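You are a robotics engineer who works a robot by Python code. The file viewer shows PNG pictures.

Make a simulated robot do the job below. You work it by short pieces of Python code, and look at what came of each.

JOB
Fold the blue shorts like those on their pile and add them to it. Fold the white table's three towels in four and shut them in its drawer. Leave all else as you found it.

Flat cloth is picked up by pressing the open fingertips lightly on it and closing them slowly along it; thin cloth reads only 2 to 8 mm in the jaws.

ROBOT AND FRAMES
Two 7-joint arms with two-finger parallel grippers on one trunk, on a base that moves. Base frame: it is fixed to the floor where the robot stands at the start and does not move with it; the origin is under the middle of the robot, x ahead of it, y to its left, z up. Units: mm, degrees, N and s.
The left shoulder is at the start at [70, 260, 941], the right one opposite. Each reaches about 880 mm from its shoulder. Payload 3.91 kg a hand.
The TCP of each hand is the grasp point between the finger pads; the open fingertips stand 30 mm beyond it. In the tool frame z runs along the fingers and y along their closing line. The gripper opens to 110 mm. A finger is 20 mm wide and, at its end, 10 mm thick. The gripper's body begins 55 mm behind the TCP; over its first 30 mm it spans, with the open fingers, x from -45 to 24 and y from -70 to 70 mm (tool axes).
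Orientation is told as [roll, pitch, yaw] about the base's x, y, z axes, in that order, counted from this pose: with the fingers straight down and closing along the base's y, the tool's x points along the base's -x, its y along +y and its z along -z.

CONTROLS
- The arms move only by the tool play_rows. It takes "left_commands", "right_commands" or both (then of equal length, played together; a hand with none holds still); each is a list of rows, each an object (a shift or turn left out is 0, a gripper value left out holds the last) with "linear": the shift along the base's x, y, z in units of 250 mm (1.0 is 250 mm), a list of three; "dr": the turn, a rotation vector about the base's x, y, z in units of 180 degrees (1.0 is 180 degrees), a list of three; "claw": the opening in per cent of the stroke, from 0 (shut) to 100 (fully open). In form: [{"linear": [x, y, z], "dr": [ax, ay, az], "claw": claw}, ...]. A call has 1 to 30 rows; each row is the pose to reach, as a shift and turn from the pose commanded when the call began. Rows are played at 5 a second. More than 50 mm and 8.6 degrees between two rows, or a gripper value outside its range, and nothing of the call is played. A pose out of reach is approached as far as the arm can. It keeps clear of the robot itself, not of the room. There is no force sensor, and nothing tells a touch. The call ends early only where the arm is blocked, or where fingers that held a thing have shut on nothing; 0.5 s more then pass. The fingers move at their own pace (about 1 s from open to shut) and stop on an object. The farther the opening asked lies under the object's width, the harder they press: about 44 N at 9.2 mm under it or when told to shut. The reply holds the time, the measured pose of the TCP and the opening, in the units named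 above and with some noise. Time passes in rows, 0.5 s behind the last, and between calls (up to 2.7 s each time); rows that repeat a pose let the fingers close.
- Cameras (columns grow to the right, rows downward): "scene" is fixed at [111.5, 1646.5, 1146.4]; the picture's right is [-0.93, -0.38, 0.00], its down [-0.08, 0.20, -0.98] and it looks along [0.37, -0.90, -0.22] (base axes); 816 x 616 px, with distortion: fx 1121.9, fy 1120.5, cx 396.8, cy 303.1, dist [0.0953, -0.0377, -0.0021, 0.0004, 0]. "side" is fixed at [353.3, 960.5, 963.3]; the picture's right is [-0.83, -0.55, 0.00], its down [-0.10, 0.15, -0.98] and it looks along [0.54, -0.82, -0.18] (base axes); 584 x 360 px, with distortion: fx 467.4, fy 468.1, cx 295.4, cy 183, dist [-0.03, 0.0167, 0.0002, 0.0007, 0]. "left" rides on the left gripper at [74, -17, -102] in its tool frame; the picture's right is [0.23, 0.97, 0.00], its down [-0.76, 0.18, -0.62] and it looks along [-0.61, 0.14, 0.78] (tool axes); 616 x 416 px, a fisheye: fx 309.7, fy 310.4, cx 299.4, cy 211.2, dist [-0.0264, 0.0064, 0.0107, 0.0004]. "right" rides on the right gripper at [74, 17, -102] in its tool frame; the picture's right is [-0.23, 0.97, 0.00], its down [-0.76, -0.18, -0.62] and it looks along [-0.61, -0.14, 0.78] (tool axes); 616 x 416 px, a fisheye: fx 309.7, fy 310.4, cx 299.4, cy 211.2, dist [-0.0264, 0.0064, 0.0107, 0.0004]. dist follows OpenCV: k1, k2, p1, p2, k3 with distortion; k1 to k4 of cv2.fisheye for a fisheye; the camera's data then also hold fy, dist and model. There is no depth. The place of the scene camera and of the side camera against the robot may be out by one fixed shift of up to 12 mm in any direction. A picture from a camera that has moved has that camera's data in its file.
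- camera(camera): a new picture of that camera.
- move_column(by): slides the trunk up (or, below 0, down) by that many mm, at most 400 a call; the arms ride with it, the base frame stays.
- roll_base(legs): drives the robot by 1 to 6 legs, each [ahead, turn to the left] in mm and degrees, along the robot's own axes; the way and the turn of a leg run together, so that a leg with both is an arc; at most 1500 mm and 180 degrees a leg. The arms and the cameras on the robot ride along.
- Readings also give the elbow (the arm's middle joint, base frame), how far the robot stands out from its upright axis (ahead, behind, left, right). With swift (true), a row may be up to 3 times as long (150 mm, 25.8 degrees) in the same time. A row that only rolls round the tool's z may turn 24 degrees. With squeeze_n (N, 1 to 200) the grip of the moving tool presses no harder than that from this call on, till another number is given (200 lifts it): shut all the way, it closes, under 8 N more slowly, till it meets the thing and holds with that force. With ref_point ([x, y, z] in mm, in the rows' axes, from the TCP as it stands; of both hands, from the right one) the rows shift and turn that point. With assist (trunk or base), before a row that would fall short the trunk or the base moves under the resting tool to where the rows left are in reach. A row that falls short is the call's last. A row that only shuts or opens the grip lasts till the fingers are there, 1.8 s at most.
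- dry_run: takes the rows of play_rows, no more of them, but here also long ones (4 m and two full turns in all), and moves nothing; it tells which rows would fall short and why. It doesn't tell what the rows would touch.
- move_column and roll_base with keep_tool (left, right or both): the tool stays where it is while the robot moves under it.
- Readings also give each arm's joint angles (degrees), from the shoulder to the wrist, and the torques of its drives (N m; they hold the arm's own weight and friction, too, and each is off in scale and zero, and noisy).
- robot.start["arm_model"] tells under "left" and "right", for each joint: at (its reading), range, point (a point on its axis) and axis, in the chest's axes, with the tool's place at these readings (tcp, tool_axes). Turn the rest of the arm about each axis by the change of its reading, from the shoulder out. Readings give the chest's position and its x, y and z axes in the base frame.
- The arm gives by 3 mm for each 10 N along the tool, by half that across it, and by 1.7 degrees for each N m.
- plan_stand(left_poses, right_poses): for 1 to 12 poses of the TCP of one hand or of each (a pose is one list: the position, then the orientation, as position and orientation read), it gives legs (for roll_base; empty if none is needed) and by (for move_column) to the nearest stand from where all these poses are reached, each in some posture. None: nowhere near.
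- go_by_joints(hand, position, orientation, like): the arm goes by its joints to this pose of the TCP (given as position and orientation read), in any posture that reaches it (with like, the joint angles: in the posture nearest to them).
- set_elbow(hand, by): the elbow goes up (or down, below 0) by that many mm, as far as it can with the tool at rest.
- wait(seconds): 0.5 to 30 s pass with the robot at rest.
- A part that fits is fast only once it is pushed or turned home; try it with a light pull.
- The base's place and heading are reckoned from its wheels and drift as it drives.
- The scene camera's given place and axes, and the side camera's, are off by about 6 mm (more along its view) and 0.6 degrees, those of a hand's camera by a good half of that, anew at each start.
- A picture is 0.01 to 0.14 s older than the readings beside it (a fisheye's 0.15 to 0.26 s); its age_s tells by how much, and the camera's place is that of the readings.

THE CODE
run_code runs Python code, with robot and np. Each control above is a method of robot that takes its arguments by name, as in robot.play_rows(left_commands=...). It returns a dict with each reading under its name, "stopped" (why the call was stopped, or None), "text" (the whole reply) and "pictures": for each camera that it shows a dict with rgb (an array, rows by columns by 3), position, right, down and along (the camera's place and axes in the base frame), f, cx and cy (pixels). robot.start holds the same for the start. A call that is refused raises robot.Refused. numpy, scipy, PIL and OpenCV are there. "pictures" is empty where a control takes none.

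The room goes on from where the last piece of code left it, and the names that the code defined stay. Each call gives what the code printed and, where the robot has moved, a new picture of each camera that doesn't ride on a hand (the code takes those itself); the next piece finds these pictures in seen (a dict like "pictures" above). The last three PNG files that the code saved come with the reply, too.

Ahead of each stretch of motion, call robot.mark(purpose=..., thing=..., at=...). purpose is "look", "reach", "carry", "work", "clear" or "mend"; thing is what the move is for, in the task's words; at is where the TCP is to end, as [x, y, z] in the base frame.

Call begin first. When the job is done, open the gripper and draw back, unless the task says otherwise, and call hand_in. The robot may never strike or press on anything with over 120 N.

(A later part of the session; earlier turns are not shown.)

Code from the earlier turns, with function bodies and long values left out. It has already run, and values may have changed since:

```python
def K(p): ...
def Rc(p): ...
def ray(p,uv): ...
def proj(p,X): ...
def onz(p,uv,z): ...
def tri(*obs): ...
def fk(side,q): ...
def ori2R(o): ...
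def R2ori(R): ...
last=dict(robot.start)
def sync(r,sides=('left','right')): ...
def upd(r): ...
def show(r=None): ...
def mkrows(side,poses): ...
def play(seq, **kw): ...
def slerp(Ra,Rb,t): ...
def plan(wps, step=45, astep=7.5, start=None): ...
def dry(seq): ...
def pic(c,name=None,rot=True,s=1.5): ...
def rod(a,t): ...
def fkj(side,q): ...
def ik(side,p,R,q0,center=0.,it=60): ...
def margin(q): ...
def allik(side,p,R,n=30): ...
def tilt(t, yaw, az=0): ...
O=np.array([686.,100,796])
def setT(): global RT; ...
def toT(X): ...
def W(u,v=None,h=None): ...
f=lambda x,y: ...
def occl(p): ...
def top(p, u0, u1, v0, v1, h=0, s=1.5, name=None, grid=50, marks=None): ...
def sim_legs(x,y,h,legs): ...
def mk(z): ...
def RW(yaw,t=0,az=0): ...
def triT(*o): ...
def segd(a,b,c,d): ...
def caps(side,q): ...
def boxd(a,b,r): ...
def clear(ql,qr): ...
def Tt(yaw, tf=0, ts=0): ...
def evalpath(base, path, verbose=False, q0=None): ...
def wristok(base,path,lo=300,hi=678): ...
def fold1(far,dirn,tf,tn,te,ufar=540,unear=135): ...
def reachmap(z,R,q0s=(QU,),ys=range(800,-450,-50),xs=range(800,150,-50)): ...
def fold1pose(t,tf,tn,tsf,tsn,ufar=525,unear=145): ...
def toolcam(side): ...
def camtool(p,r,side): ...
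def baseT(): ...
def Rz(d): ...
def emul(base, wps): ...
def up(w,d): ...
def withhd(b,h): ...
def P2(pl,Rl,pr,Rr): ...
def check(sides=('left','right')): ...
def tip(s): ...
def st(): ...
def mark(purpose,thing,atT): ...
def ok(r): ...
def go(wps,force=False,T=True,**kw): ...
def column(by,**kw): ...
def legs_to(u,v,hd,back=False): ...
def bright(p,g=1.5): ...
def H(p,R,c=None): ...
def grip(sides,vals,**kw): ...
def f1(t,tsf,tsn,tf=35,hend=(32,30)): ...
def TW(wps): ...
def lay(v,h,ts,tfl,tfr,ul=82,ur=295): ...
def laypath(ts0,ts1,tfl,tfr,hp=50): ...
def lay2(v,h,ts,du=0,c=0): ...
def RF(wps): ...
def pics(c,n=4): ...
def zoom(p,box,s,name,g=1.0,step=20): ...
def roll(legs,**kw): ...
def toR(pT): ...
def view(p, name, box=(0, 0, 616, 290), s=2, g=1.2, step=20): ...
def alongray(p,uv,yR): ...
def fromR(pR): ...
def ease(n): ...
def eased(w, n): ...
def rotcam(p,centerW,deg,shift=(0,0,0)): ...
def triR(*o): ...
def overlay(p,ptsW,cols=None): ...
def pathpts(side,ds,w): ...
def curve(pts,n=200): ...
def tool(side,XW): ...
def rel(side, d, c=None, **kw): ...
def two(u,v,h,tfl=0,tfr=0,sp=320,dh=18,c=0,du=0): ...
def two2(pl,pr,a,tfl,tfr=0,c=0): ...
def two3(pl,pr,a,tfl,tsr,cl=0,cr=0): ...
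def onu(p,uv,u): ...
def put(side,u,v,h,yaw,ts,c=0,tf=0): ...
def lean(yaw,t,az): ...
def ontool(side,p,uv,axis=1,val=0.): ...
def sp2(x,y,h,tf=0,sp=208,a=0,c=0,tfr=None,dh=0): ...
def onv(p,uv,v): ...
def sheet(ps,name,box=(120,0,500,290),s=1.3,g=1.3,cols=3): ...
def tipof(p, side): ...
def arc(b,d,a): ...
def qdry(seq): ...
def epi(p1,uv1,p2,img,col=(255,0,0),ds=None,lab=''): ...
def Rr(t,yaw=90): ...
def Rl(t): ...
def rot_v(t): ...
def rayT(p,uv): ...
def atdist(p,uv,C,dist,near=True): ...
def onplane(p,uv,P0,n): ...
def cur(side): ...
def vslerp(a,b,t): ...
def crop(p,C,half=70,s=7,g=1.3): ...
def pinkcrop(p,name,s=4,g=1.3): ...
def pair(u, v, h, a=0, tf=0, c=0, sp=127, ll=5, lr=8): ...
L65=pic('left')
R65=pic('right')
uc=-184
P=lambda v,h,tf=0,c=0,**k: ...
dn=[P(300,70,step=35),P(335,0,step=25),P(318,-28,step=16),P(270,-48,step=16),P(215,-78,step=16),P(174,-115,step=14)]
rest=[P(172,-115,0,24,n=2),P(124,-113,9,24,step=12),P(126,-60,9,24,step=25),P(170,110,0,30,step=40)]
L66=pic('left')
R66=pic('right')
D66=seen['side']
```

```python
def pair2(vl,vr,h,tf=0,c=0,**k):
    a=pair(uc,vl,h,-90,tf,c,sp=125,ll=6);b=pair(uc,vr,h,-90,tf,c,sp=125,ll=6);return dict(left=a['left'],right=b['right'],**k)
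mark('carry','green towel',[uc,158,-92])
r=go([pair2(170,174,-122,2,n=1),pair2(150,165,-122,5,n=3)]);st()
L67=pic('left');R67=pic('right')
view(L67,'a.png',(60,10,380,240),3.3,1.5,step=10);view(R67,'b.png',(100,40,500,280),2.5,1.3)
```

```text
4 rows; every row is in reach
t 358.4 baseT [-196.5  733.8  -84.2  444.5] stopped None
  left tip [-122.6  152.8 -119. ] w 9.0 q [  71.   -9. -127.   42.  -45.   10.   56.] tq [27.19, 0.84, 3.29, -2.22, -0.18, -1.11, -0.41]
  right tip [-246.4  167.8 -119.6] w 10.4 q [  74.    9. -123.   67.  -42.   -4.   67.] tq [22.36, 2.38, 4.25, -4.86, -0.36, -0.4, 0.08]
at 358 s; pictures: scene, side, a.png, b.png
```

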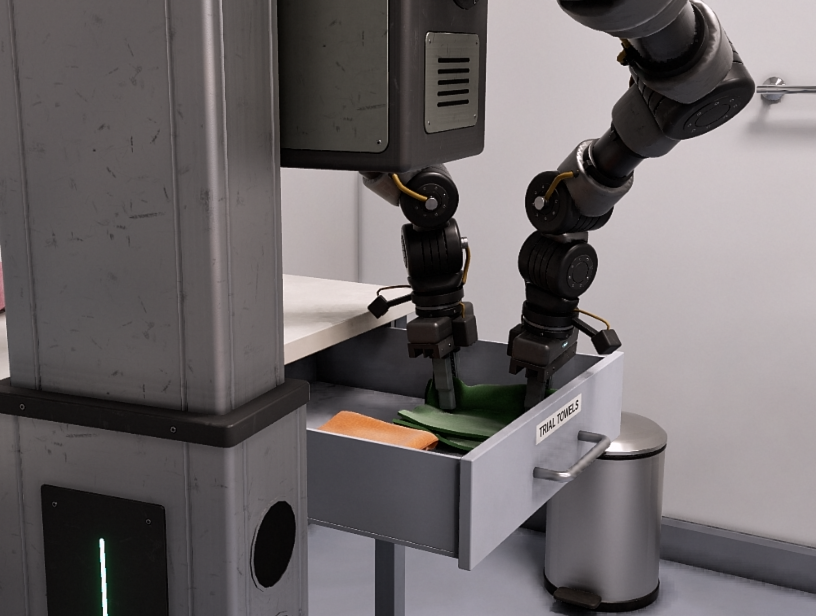

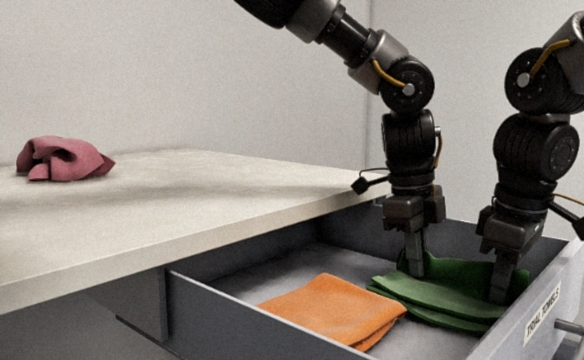

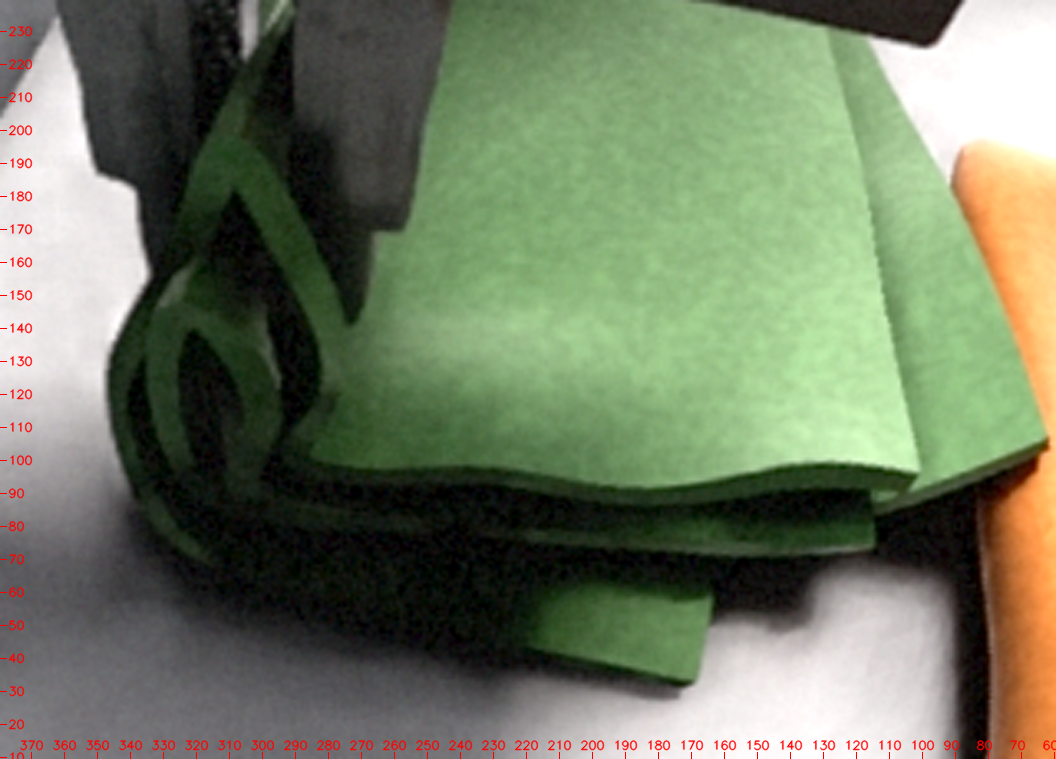

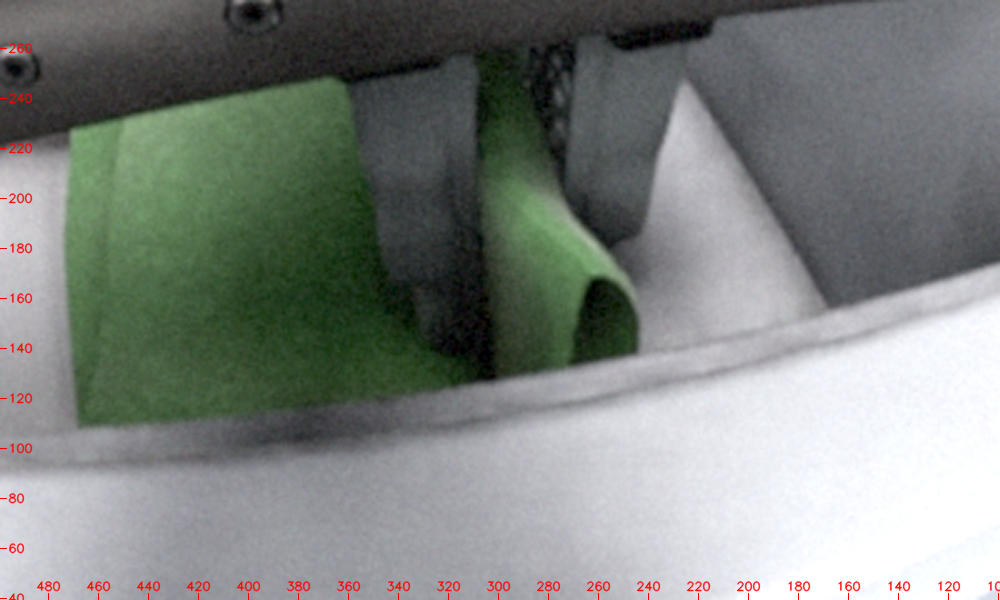

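```python
rest=[pair2(150,165,-116,6,24,n=2),pair2(119,123,-114,10,24,step=11),pair2(122,126,-65,10,24,step=25),pair2(175,175,70,0,40,step=40)]
mark('clear','green towel',[uc,175,100])
r=go(rest);st()
L68=pic('left');R68=pic('right')
top(R68,-330,10,60,340,-128,2.8,'a.png',grid=20);top(L68,-330,10,60,340,-128,2.8,'b.png',grid=20);view(L68,'c.png',(150,0,450,200),3.3,1.5,step=10)
```

```text
12 rows; every row is in reach
t 361.4 baseT [-196.5  731.3  -84.2  445.4] stopped None
  left tip [-121.5  174.5   70.1] w 44.0 q [  91.    2. -112.   73.  -64.   10.   68.] tq [29.85, -0.54, 7.65, -1.28, 0.22, 0.0, -0.33]
  right tip [-247.   174.1   70.2] w 44.4 q [  94.   16. -114.   89.  -59.    5.   80.] tq [24.57, 0.96, 8.11, -4.45, 0.21, 0.18, 0.08]
at 361 s; pictures: scene, side, a.png, b.png, c.png
```

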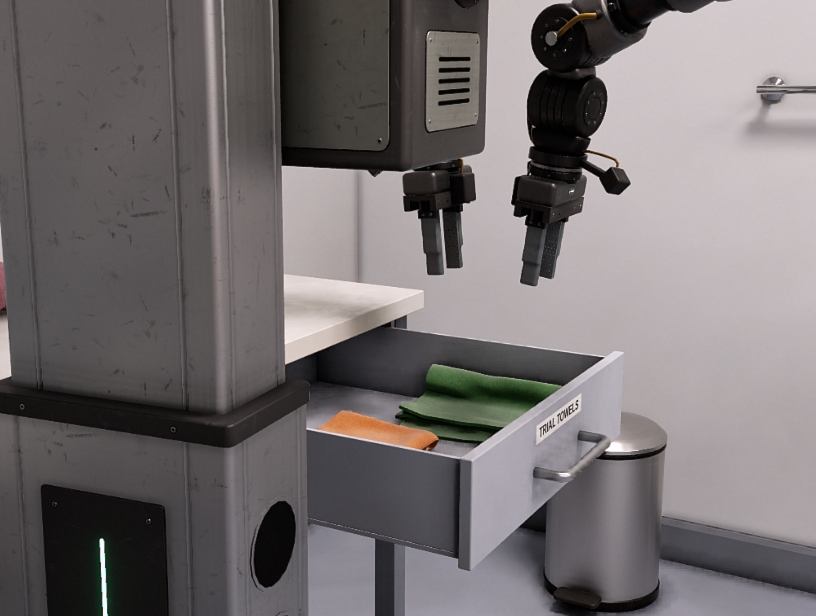

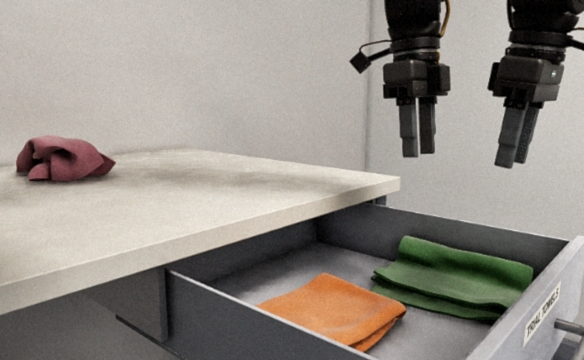

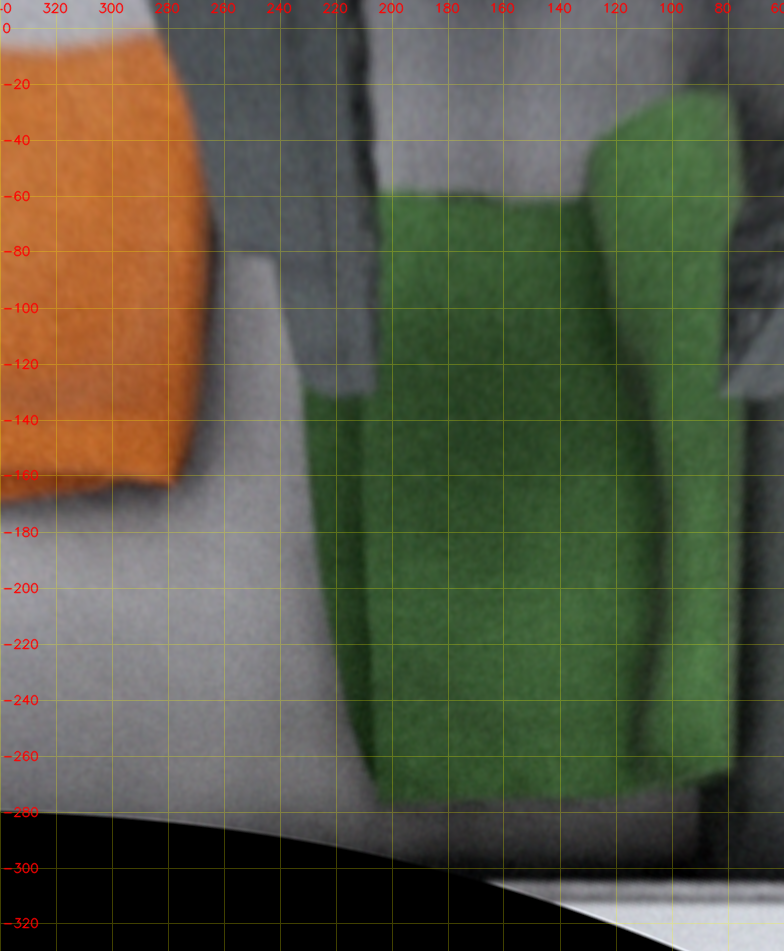

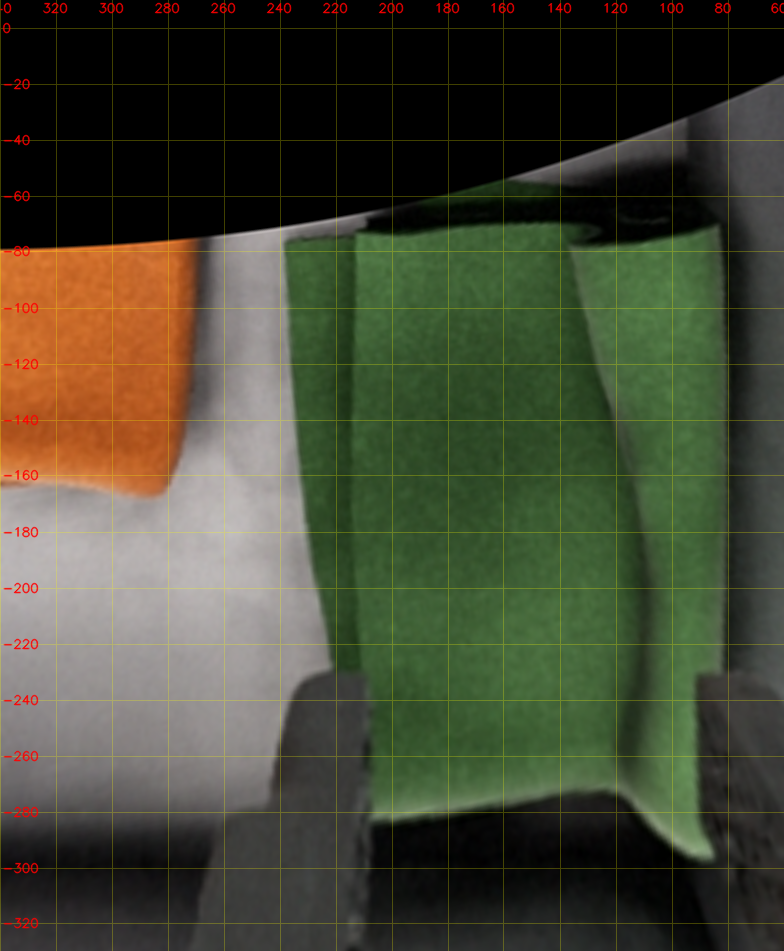

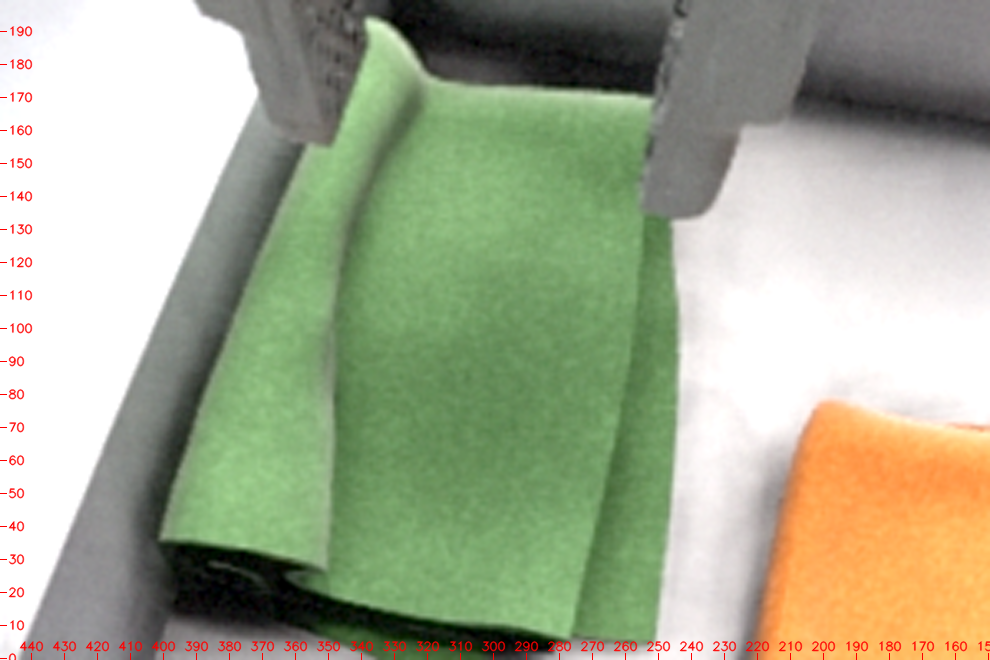

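```python
D68=seen['side'];S68=seen['scene']
zoom(D68,(360,220,550,335),5.5,'a.png',1.9,step=10);view(L68,'b.png',(260,0,420,60),6.5,2.4,step=10);view(R68,'c.png',(150,0,450,200),3.3,1.5,step=10)
for nm,a,b in (('ridgeL',(350,27),None),):
    pass
print(toT(L68['position']).round(),toT(R68['position']).round())
```

```text
[-35. 191. 194.] [-338.  192.  191.]
at 361 s; pictures: a.png, b.png, c.png
```

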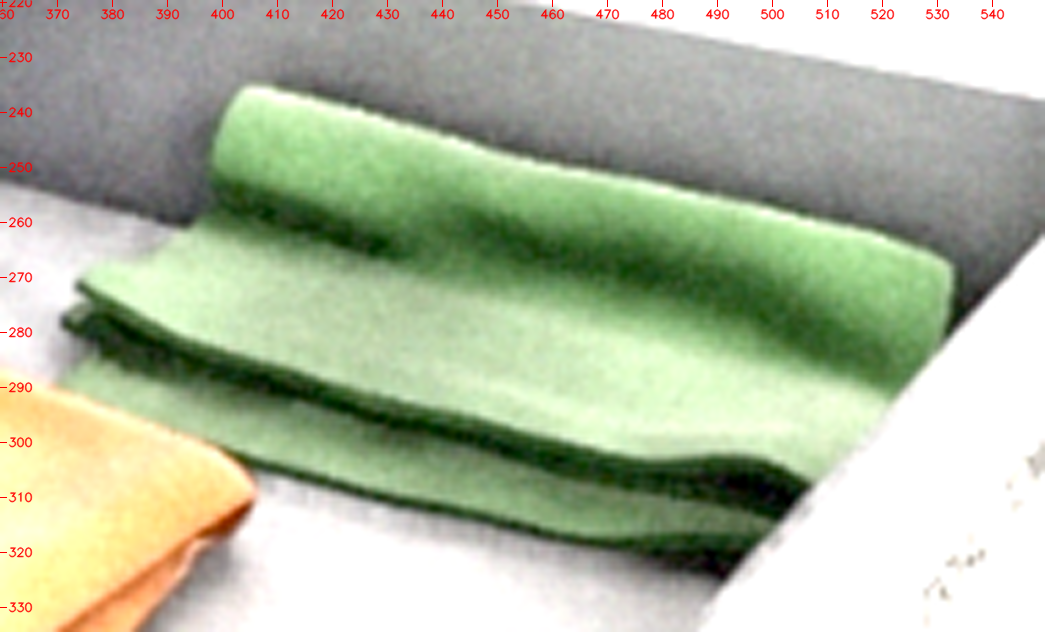

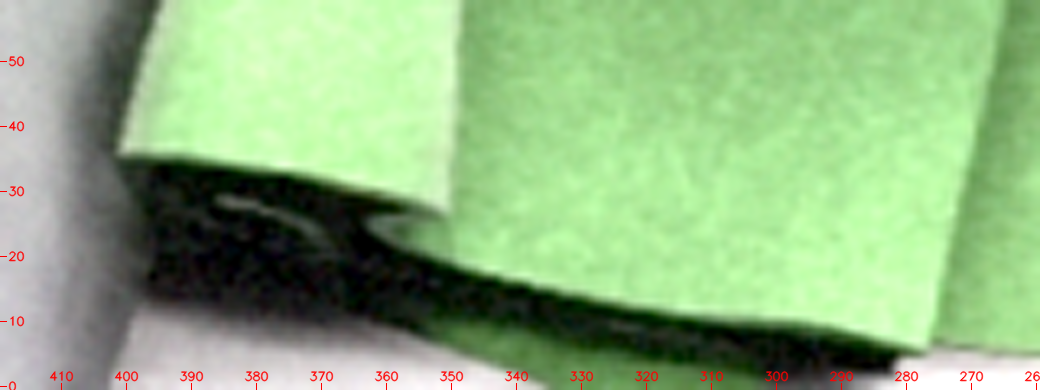

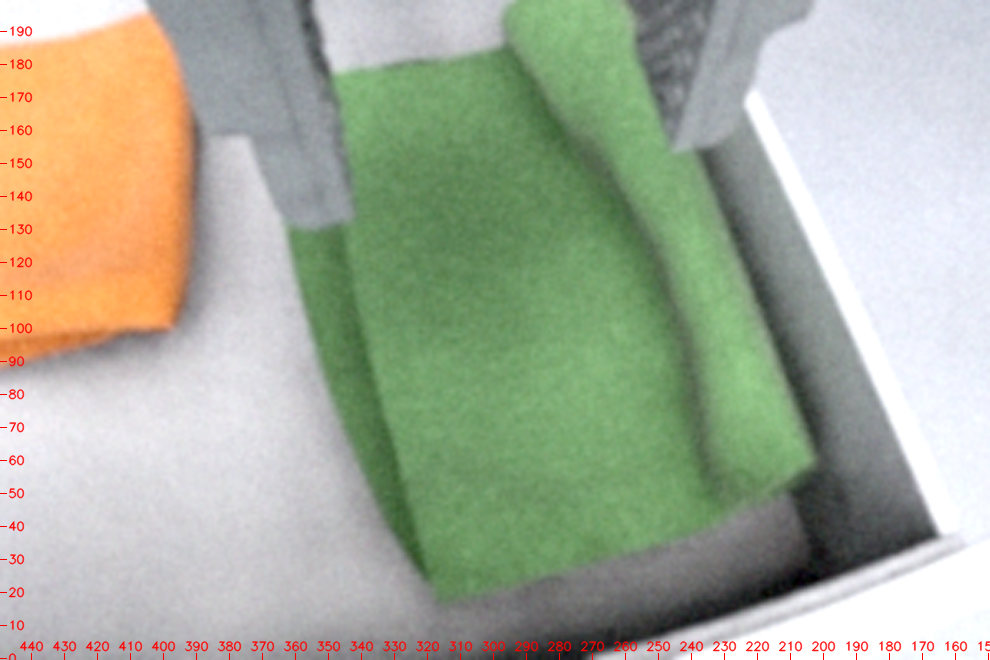

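```python
def two(pl_,pr_,c=0,**k): return dict(left=H(pl_,Rz(-90)@Tt(-90,0,-4),c),right=H(pr_,Rz(-90)@Tt(90,0,0),c),**k)
w=[two([-120,176,-100],[-252,183,-100],8,step=36),two([-120,176,-123],[-252,183,-123],8,step=14),two([-120,176,-132],[-252,183,-132],8,n=2)]
mark('mend','green towel',[-186,215,-102])
r=go(w);st()
L69=pic('left');R69=pic('right');sheet([L69,R69],'a.png',(60,0,560,290),1.5,1.3,2)
```

```text
9 rows; every row is in reach
!!  left off by [-0.4  0.3  5.3] 0.7
!!  right off by [0.2 0.4 5. ] 0.4
t 363.8 baseT [-196.7  734.5  -84.2  444.5] stopped None
  left tip [-120.4  176.1 -126.7] w 8.9 q [  69.  -11. -126.   39.  -50.   12.   54.] tq [21.81, -2.46, 3.55, -0.44, 0.02, -0.33, -0.19]
  right tip [-251.9  183.2 -127. ] w 9.2 q [  73.    3. -126.   60.  -50.    2.   70.] tq [19.52, 0.37, 4.61, -3.17, 0.34, 0.1, 0.19]
at 364 s; pictures: scene, side, a.png
```

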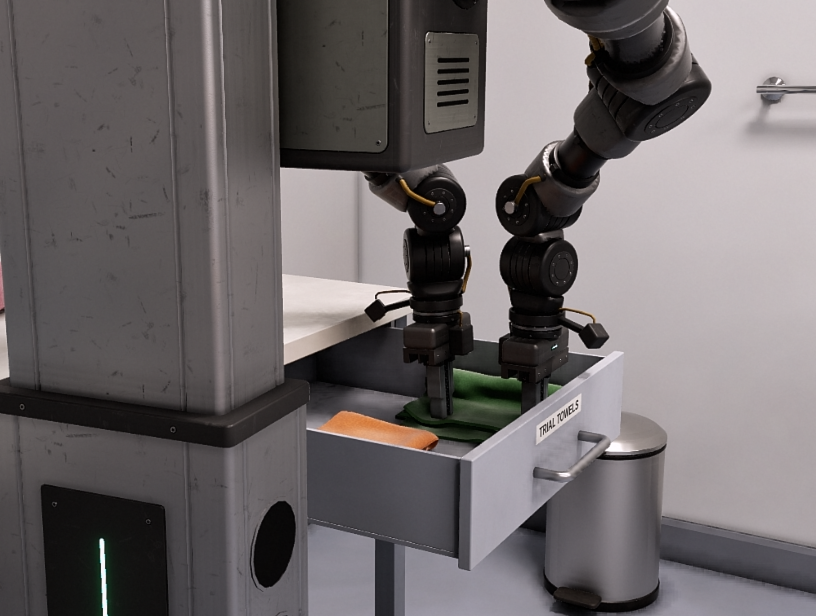

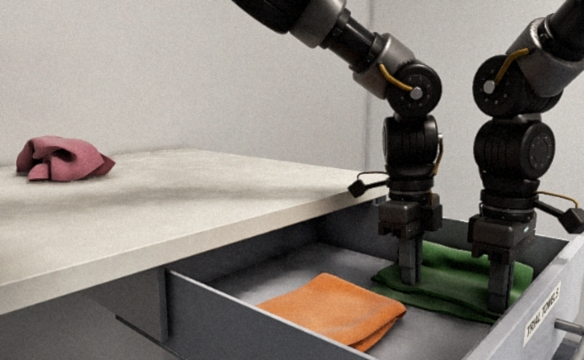

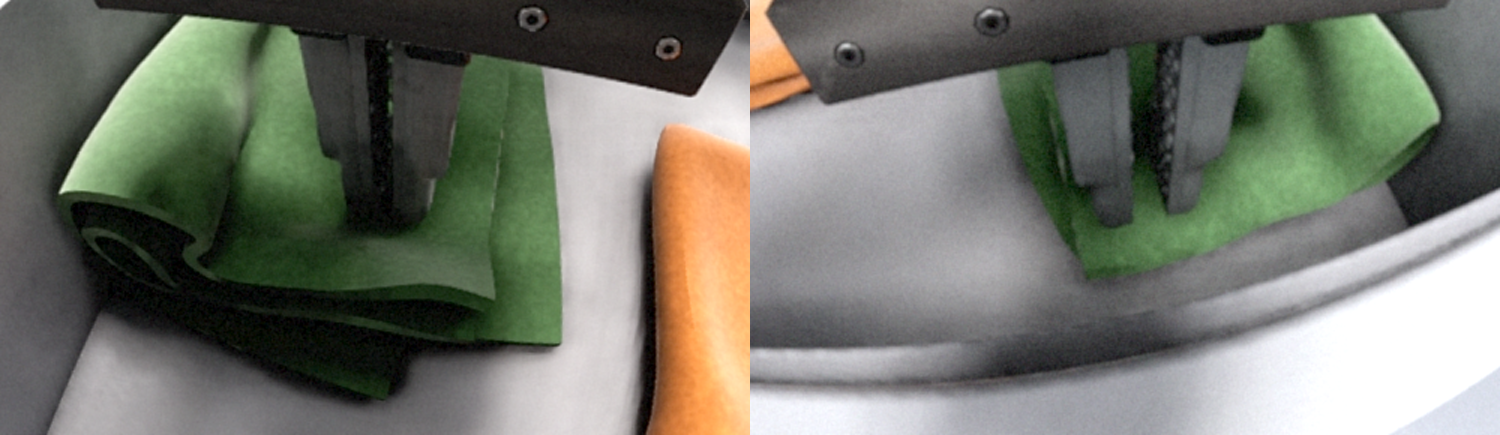

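```python
w=[two([-120,178,-129],[-252,186,-129],8,n=1),two([-124,208,-129],[-256,229,-129],8,step=9)]
r=go(w);st()
L70=pic('left');R70=pic('right');view(L70,'a.png',(120,0,520,260),2.6,1.7,step=10);view(R70,'b.png',(100,40,500,280),2.5,1.3)
```

```text
6 rows; every row is in reach
t 365.4 baseT [-196.6  733.3  -84.2  445. ] stopped None
  left tip [-125.1  207.3 -125.6] w 9.1 q [  70.   -6. -122.   53.  -51.    2.   59.] tq [22.56, -1.89, 4.24, 0.44, -0.28, 0.09, -0.21]
  right tip [-256.1  228.5 -125.4] w 9.1 q [  72.    7. -122.   73.  -53.   -8.   74.] tq [20.3, 0.42, 5.38, -2.84, -0.32, 0.47, 0.1]
at 365 s; pictures: scene, side, a.png, b.png
```

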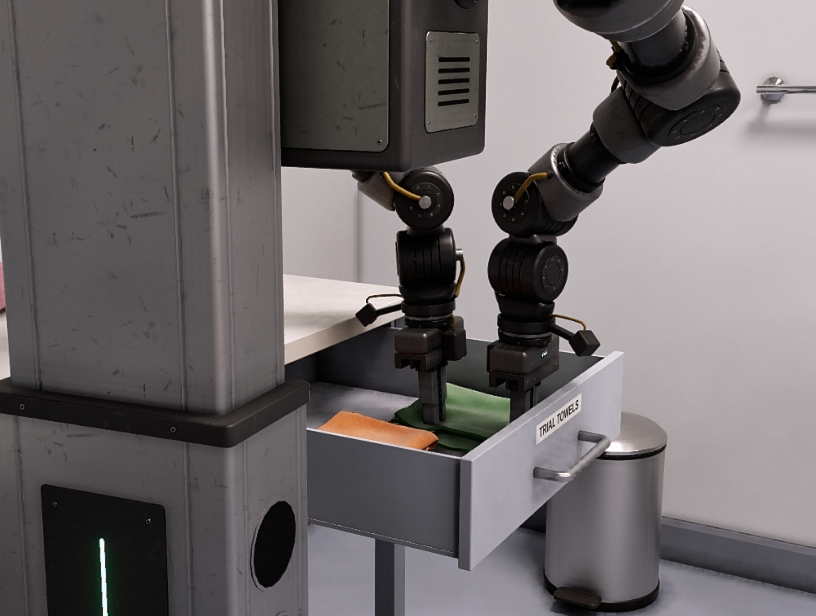

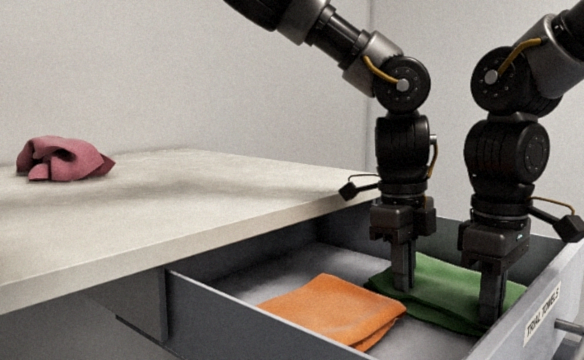

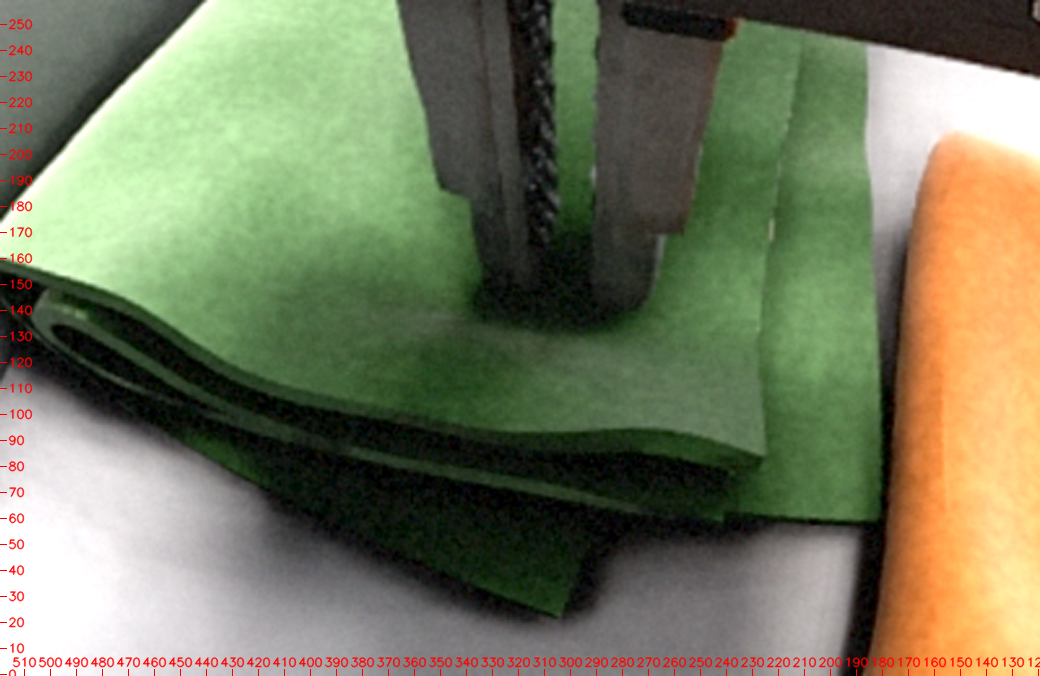

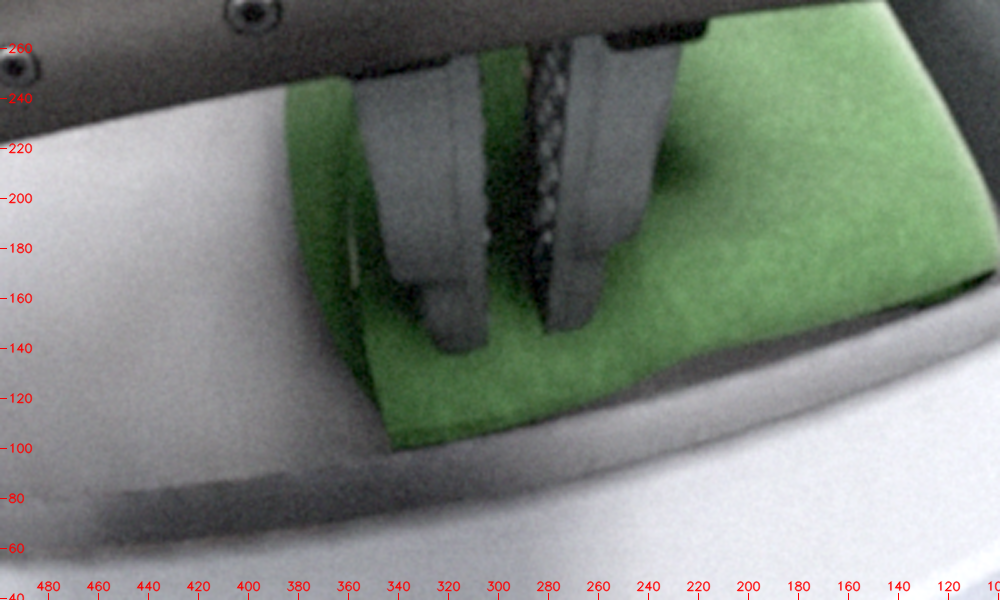

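```python
view(L70,'a.png',(380,60,616,260),4,1.9,step=10)
for nm,uv,h in (('top',(226,84),-118),('2nd',(241,60),-126),('3rd',(182,59),-136),('bot',(304,23),-138),('botedge',(420,74),-138),('innerfold',(505,135),-115)):
    print(nm,[toT(onz(L70,uv,O[2]+h+d)).round().tolist() for d in(-4,0,4)])
print('R',toT(onz(R70,[[343,101],[101,170]],O[2]-120)).round())
top(L70,-200,0,70,310,-136,4,'b.png',grid=20)
```

```text
top [[-89.0, 247.0, -122.0], [-88.0, 246.0, -118.0], [-86.0, 245.0, -114.0]]
2nd [[-80.0, 243.0, -130.0], [-79.0, 242.0, -126.0], [-78.0, 242.0, -122.0]]
3rd [[-86.0, 273.0, -140.0], [-84.0, 272.0, -136.0], [-83.0, 270.0, -132.0]]
bot [[-60.0, 220.0, -142.0], [-60.0, 220.0, -138.0], [-59.0, 220.0, -134.0]]
botedge [[-68.0, 160.0, -142.0], [-68.0, 162.0, -138.0], [-67.0, 164.0, -134.0]]
innerfold [[-76.0, 113.0, -119.0], [-75.0, 117.0, -115.0], [-74.0, 120.0, -111.0]]
R [[-286.  255. -120.]
 [-285.  123. -120.]]
at 365 s; pictures: a.png, b.png
```

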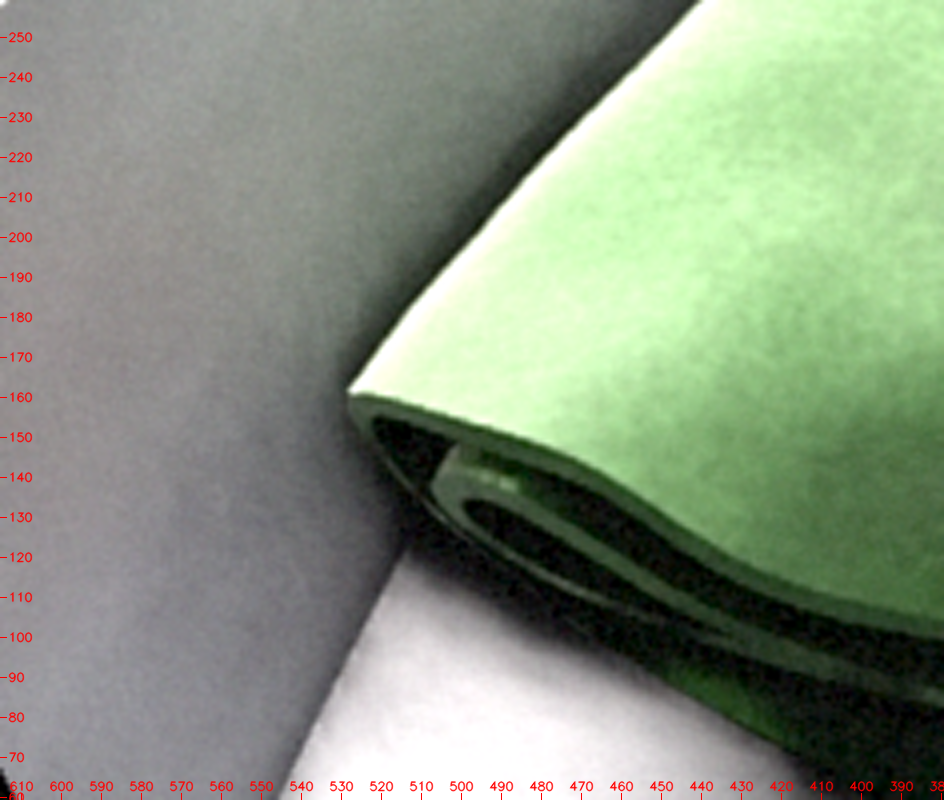

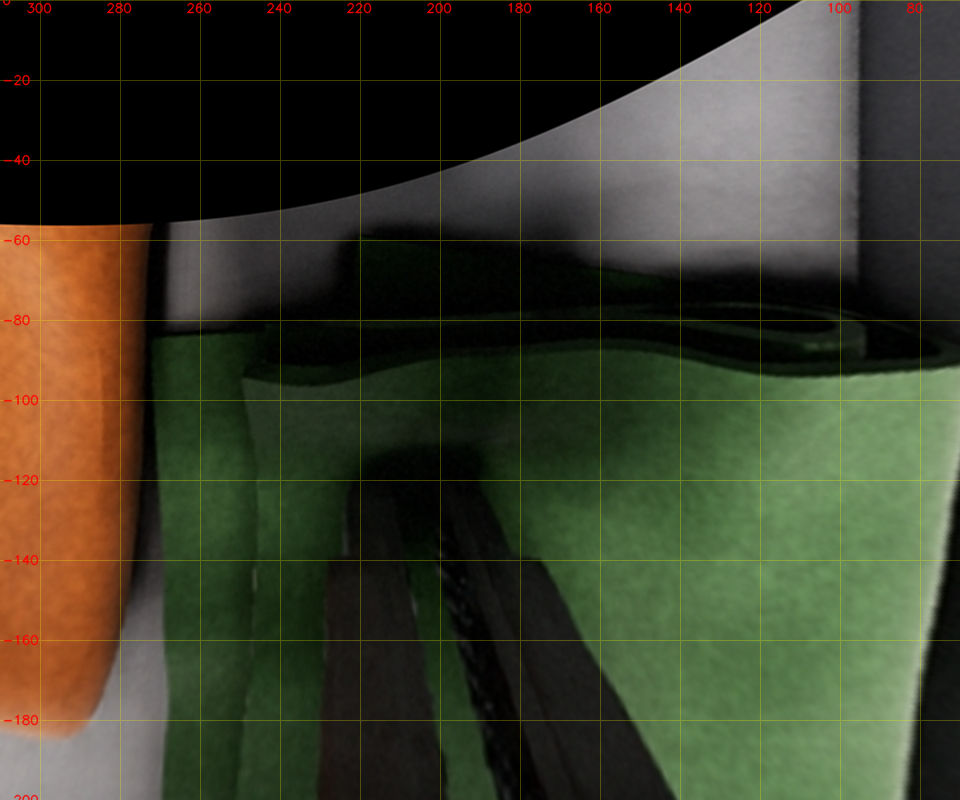

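```python
def AB(A,B,h,ln=14,**k):
    A=np.array(A,float);B=np.array(B,float);d=A-B;az=np.degrees(np.arctan2(d[1],d[0]))
    R=Tt(az-90);R=R@rod(np.array([0,1.,0]),np.radians(ln))
    c=(np.linalg.norm(d)-10)/1.1
    return dict(left=H(np.r_[(A+B)/2,h],R,c),**k)
w0=AB((-61,188),(-93,259),-110);print(w0['left'][1].round(2),w0['left'][2])
Rn=Rz(-90)@Tt(-90,0,-4)
w=[{'left':H([-124,208,-103],Rn,20),'right':H([-256,229,-127.5],Rz(-90)@Tt(90),8),'step':14},dict(AB((-61,188),(-93,259),-103),astep=6),AB((-61,188),(-93,259),-124,step=12)]
print(qdry(plan(TW(w+[AB((-61,188),(-93,259),-136),AB((-61,220),(-93,259),-136)]))))
```

```text
[[ 0.9  0.4  0.2]
 [ 0.4 -0.9  0.1]
 [ 0.2  0.  -1. ]] 61.70737262704559
every row is in reach
at 365 s; pictures: scene, side
```

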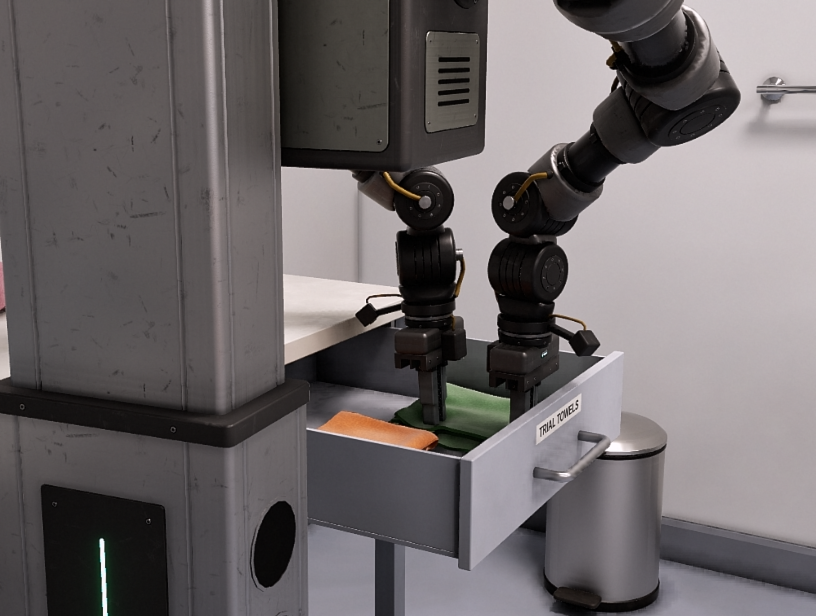

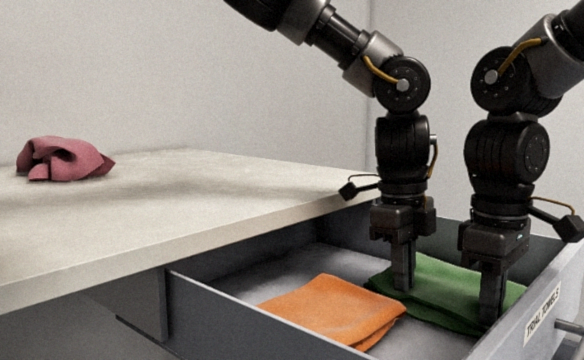

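```python
mark('mend','green towel',[-83,222,-106])
r=go(w);st()
L71=pic('left');view(overlay(L71,*pathpts('left',(10,),last['left_gripper_width'])),'a.png',(120,40,520,280),2.6,1.8,step=10);top(L71,-160,-20,150,310,-136,5,'b.png',grid=20)
```

```text
10 rows; every row is in reach
t 367.9 baseT [-196.6  732.5  -84.2  445.1] stopped None
  left tip [ -77.1  224.3 -122.8] w 67.7 q [  67.  -16. -124.   34.  -70.    5.   75.] tq [28.16, -5.23, 4.44, -1.12, -0.41, -0.28, -0.18]
  right tip [-256.2  228.4 -125.1] w 9.2 q [  72.    7. -122.   73.  -53.   -8.   74.] tq [20.71, 0.39, 5.52, -3.05, -0.07, 0.26, 0.09]
at 368 s; pictures: scene, side, a.png, b.png
```

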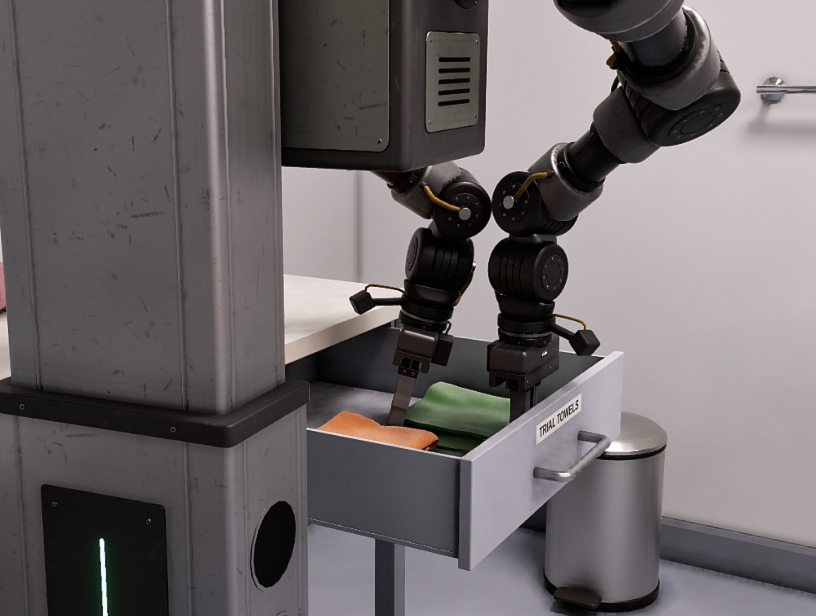

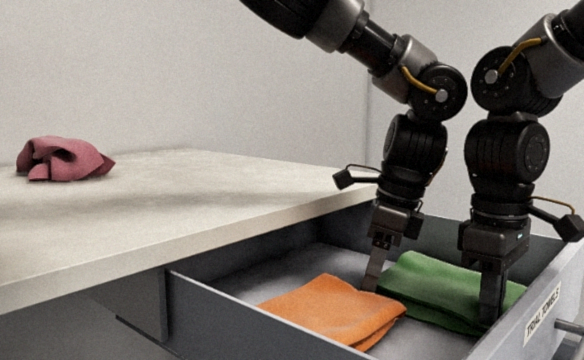

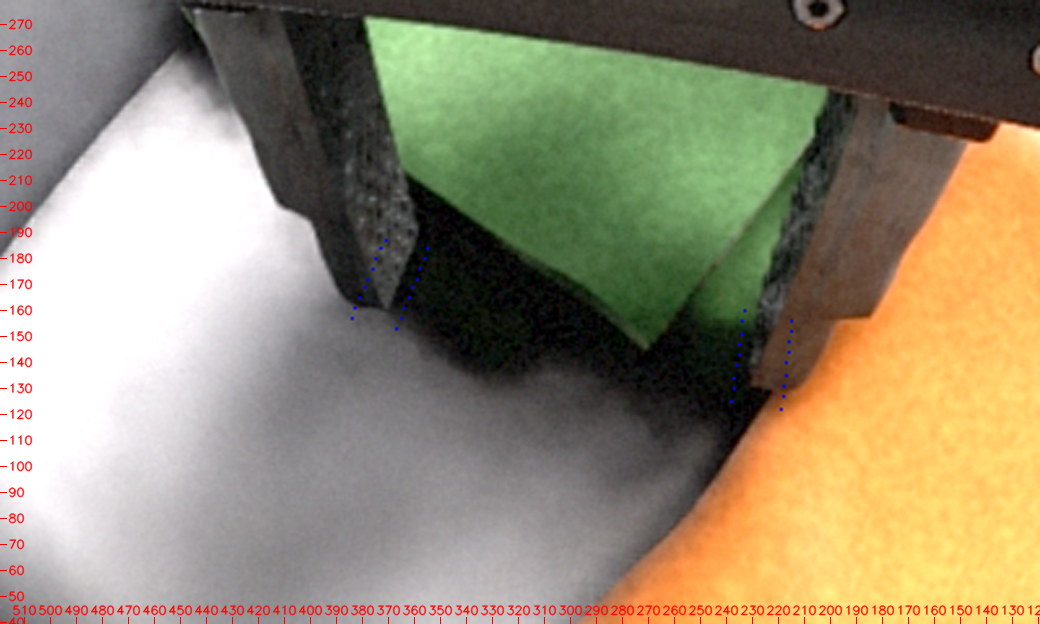

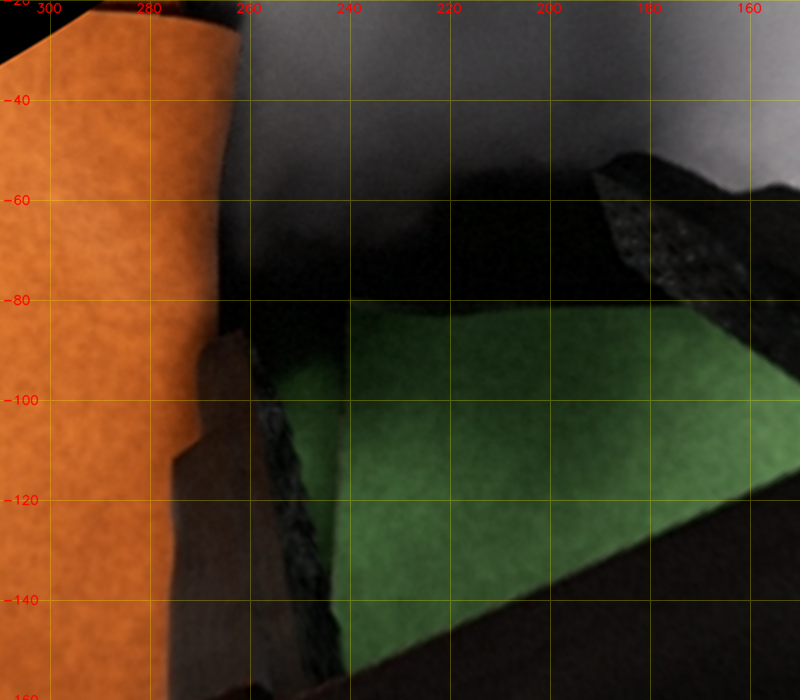

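```python
r=go([AB((-62,190),(-93,258),-137,n=2)]);st()
```

```text
2 rows; every row is in reach
t 368.8 baseT [-196.7  733.7  -84.2  445.2] stopped None
  left tip [ -77.7  224.1 -133.3] w 64.6 q [  64.  -18. -127.   26.  -69.    8.   72.] tq [22.74, -6.15, 2.93, -0.63, 0.57, -0.24, -0.2]
  right tip [-256.2  228.9 -124.9] w 9.2 q [  72.    7. -122.   73.  -53.   -8.   74.] tq [20.87, 0.5, 5.64, -2.6, -0.19, 0.27, 0.12]
at 369 s; pictures: scene, side
```

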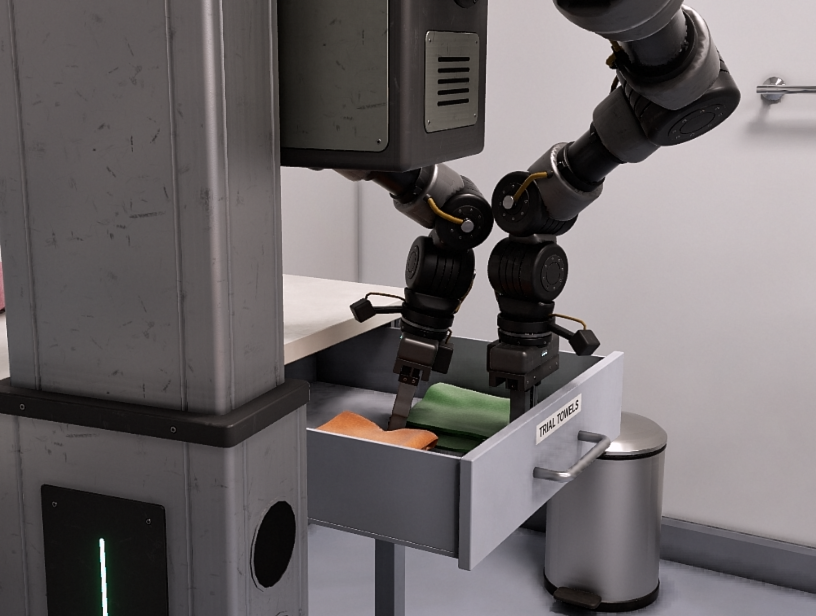

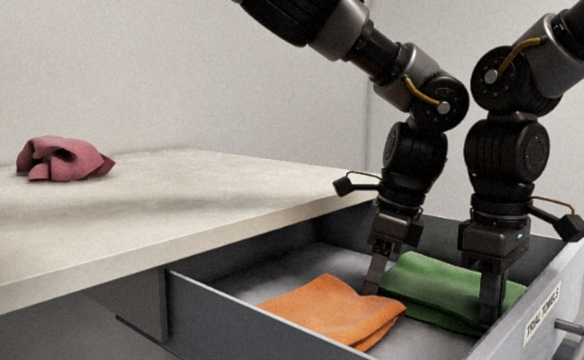

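```python
r=go([AB((-62-0.2*k,190+6.4*k),(-93,258),-136.5) for k in range(1,6)]);st()
L72=pic('left');view(L72,'a.png',(120,40,520,280),2.6,2.2,step=10);top(L72,-160,-20,150,310,-136,5,'b.png',grid=20)
```

```text
5 rows; every row is in reach
t 370.2 baseT [-196.5  733.1  -84.2  445. ] stopped None
  left tip [ -79.   239.2 -133.1] w 36.4 q [  64.  -15. -119.   29.  -72.    3.   85.] tq [20.85, -5.36, 3.06, -0.38, -0.21, 0.11, -0.11]
  right tip [-256.2  228.8 -125. ] w 9.2 q [  72.    7. -122.   73.  -53.   -8.   74.] tq [21.16, 0.43, 5.61, -2.78, -0.09, 0.23, 0.16]
at 370 s; pictures: scene, side, a.png, b.png
```

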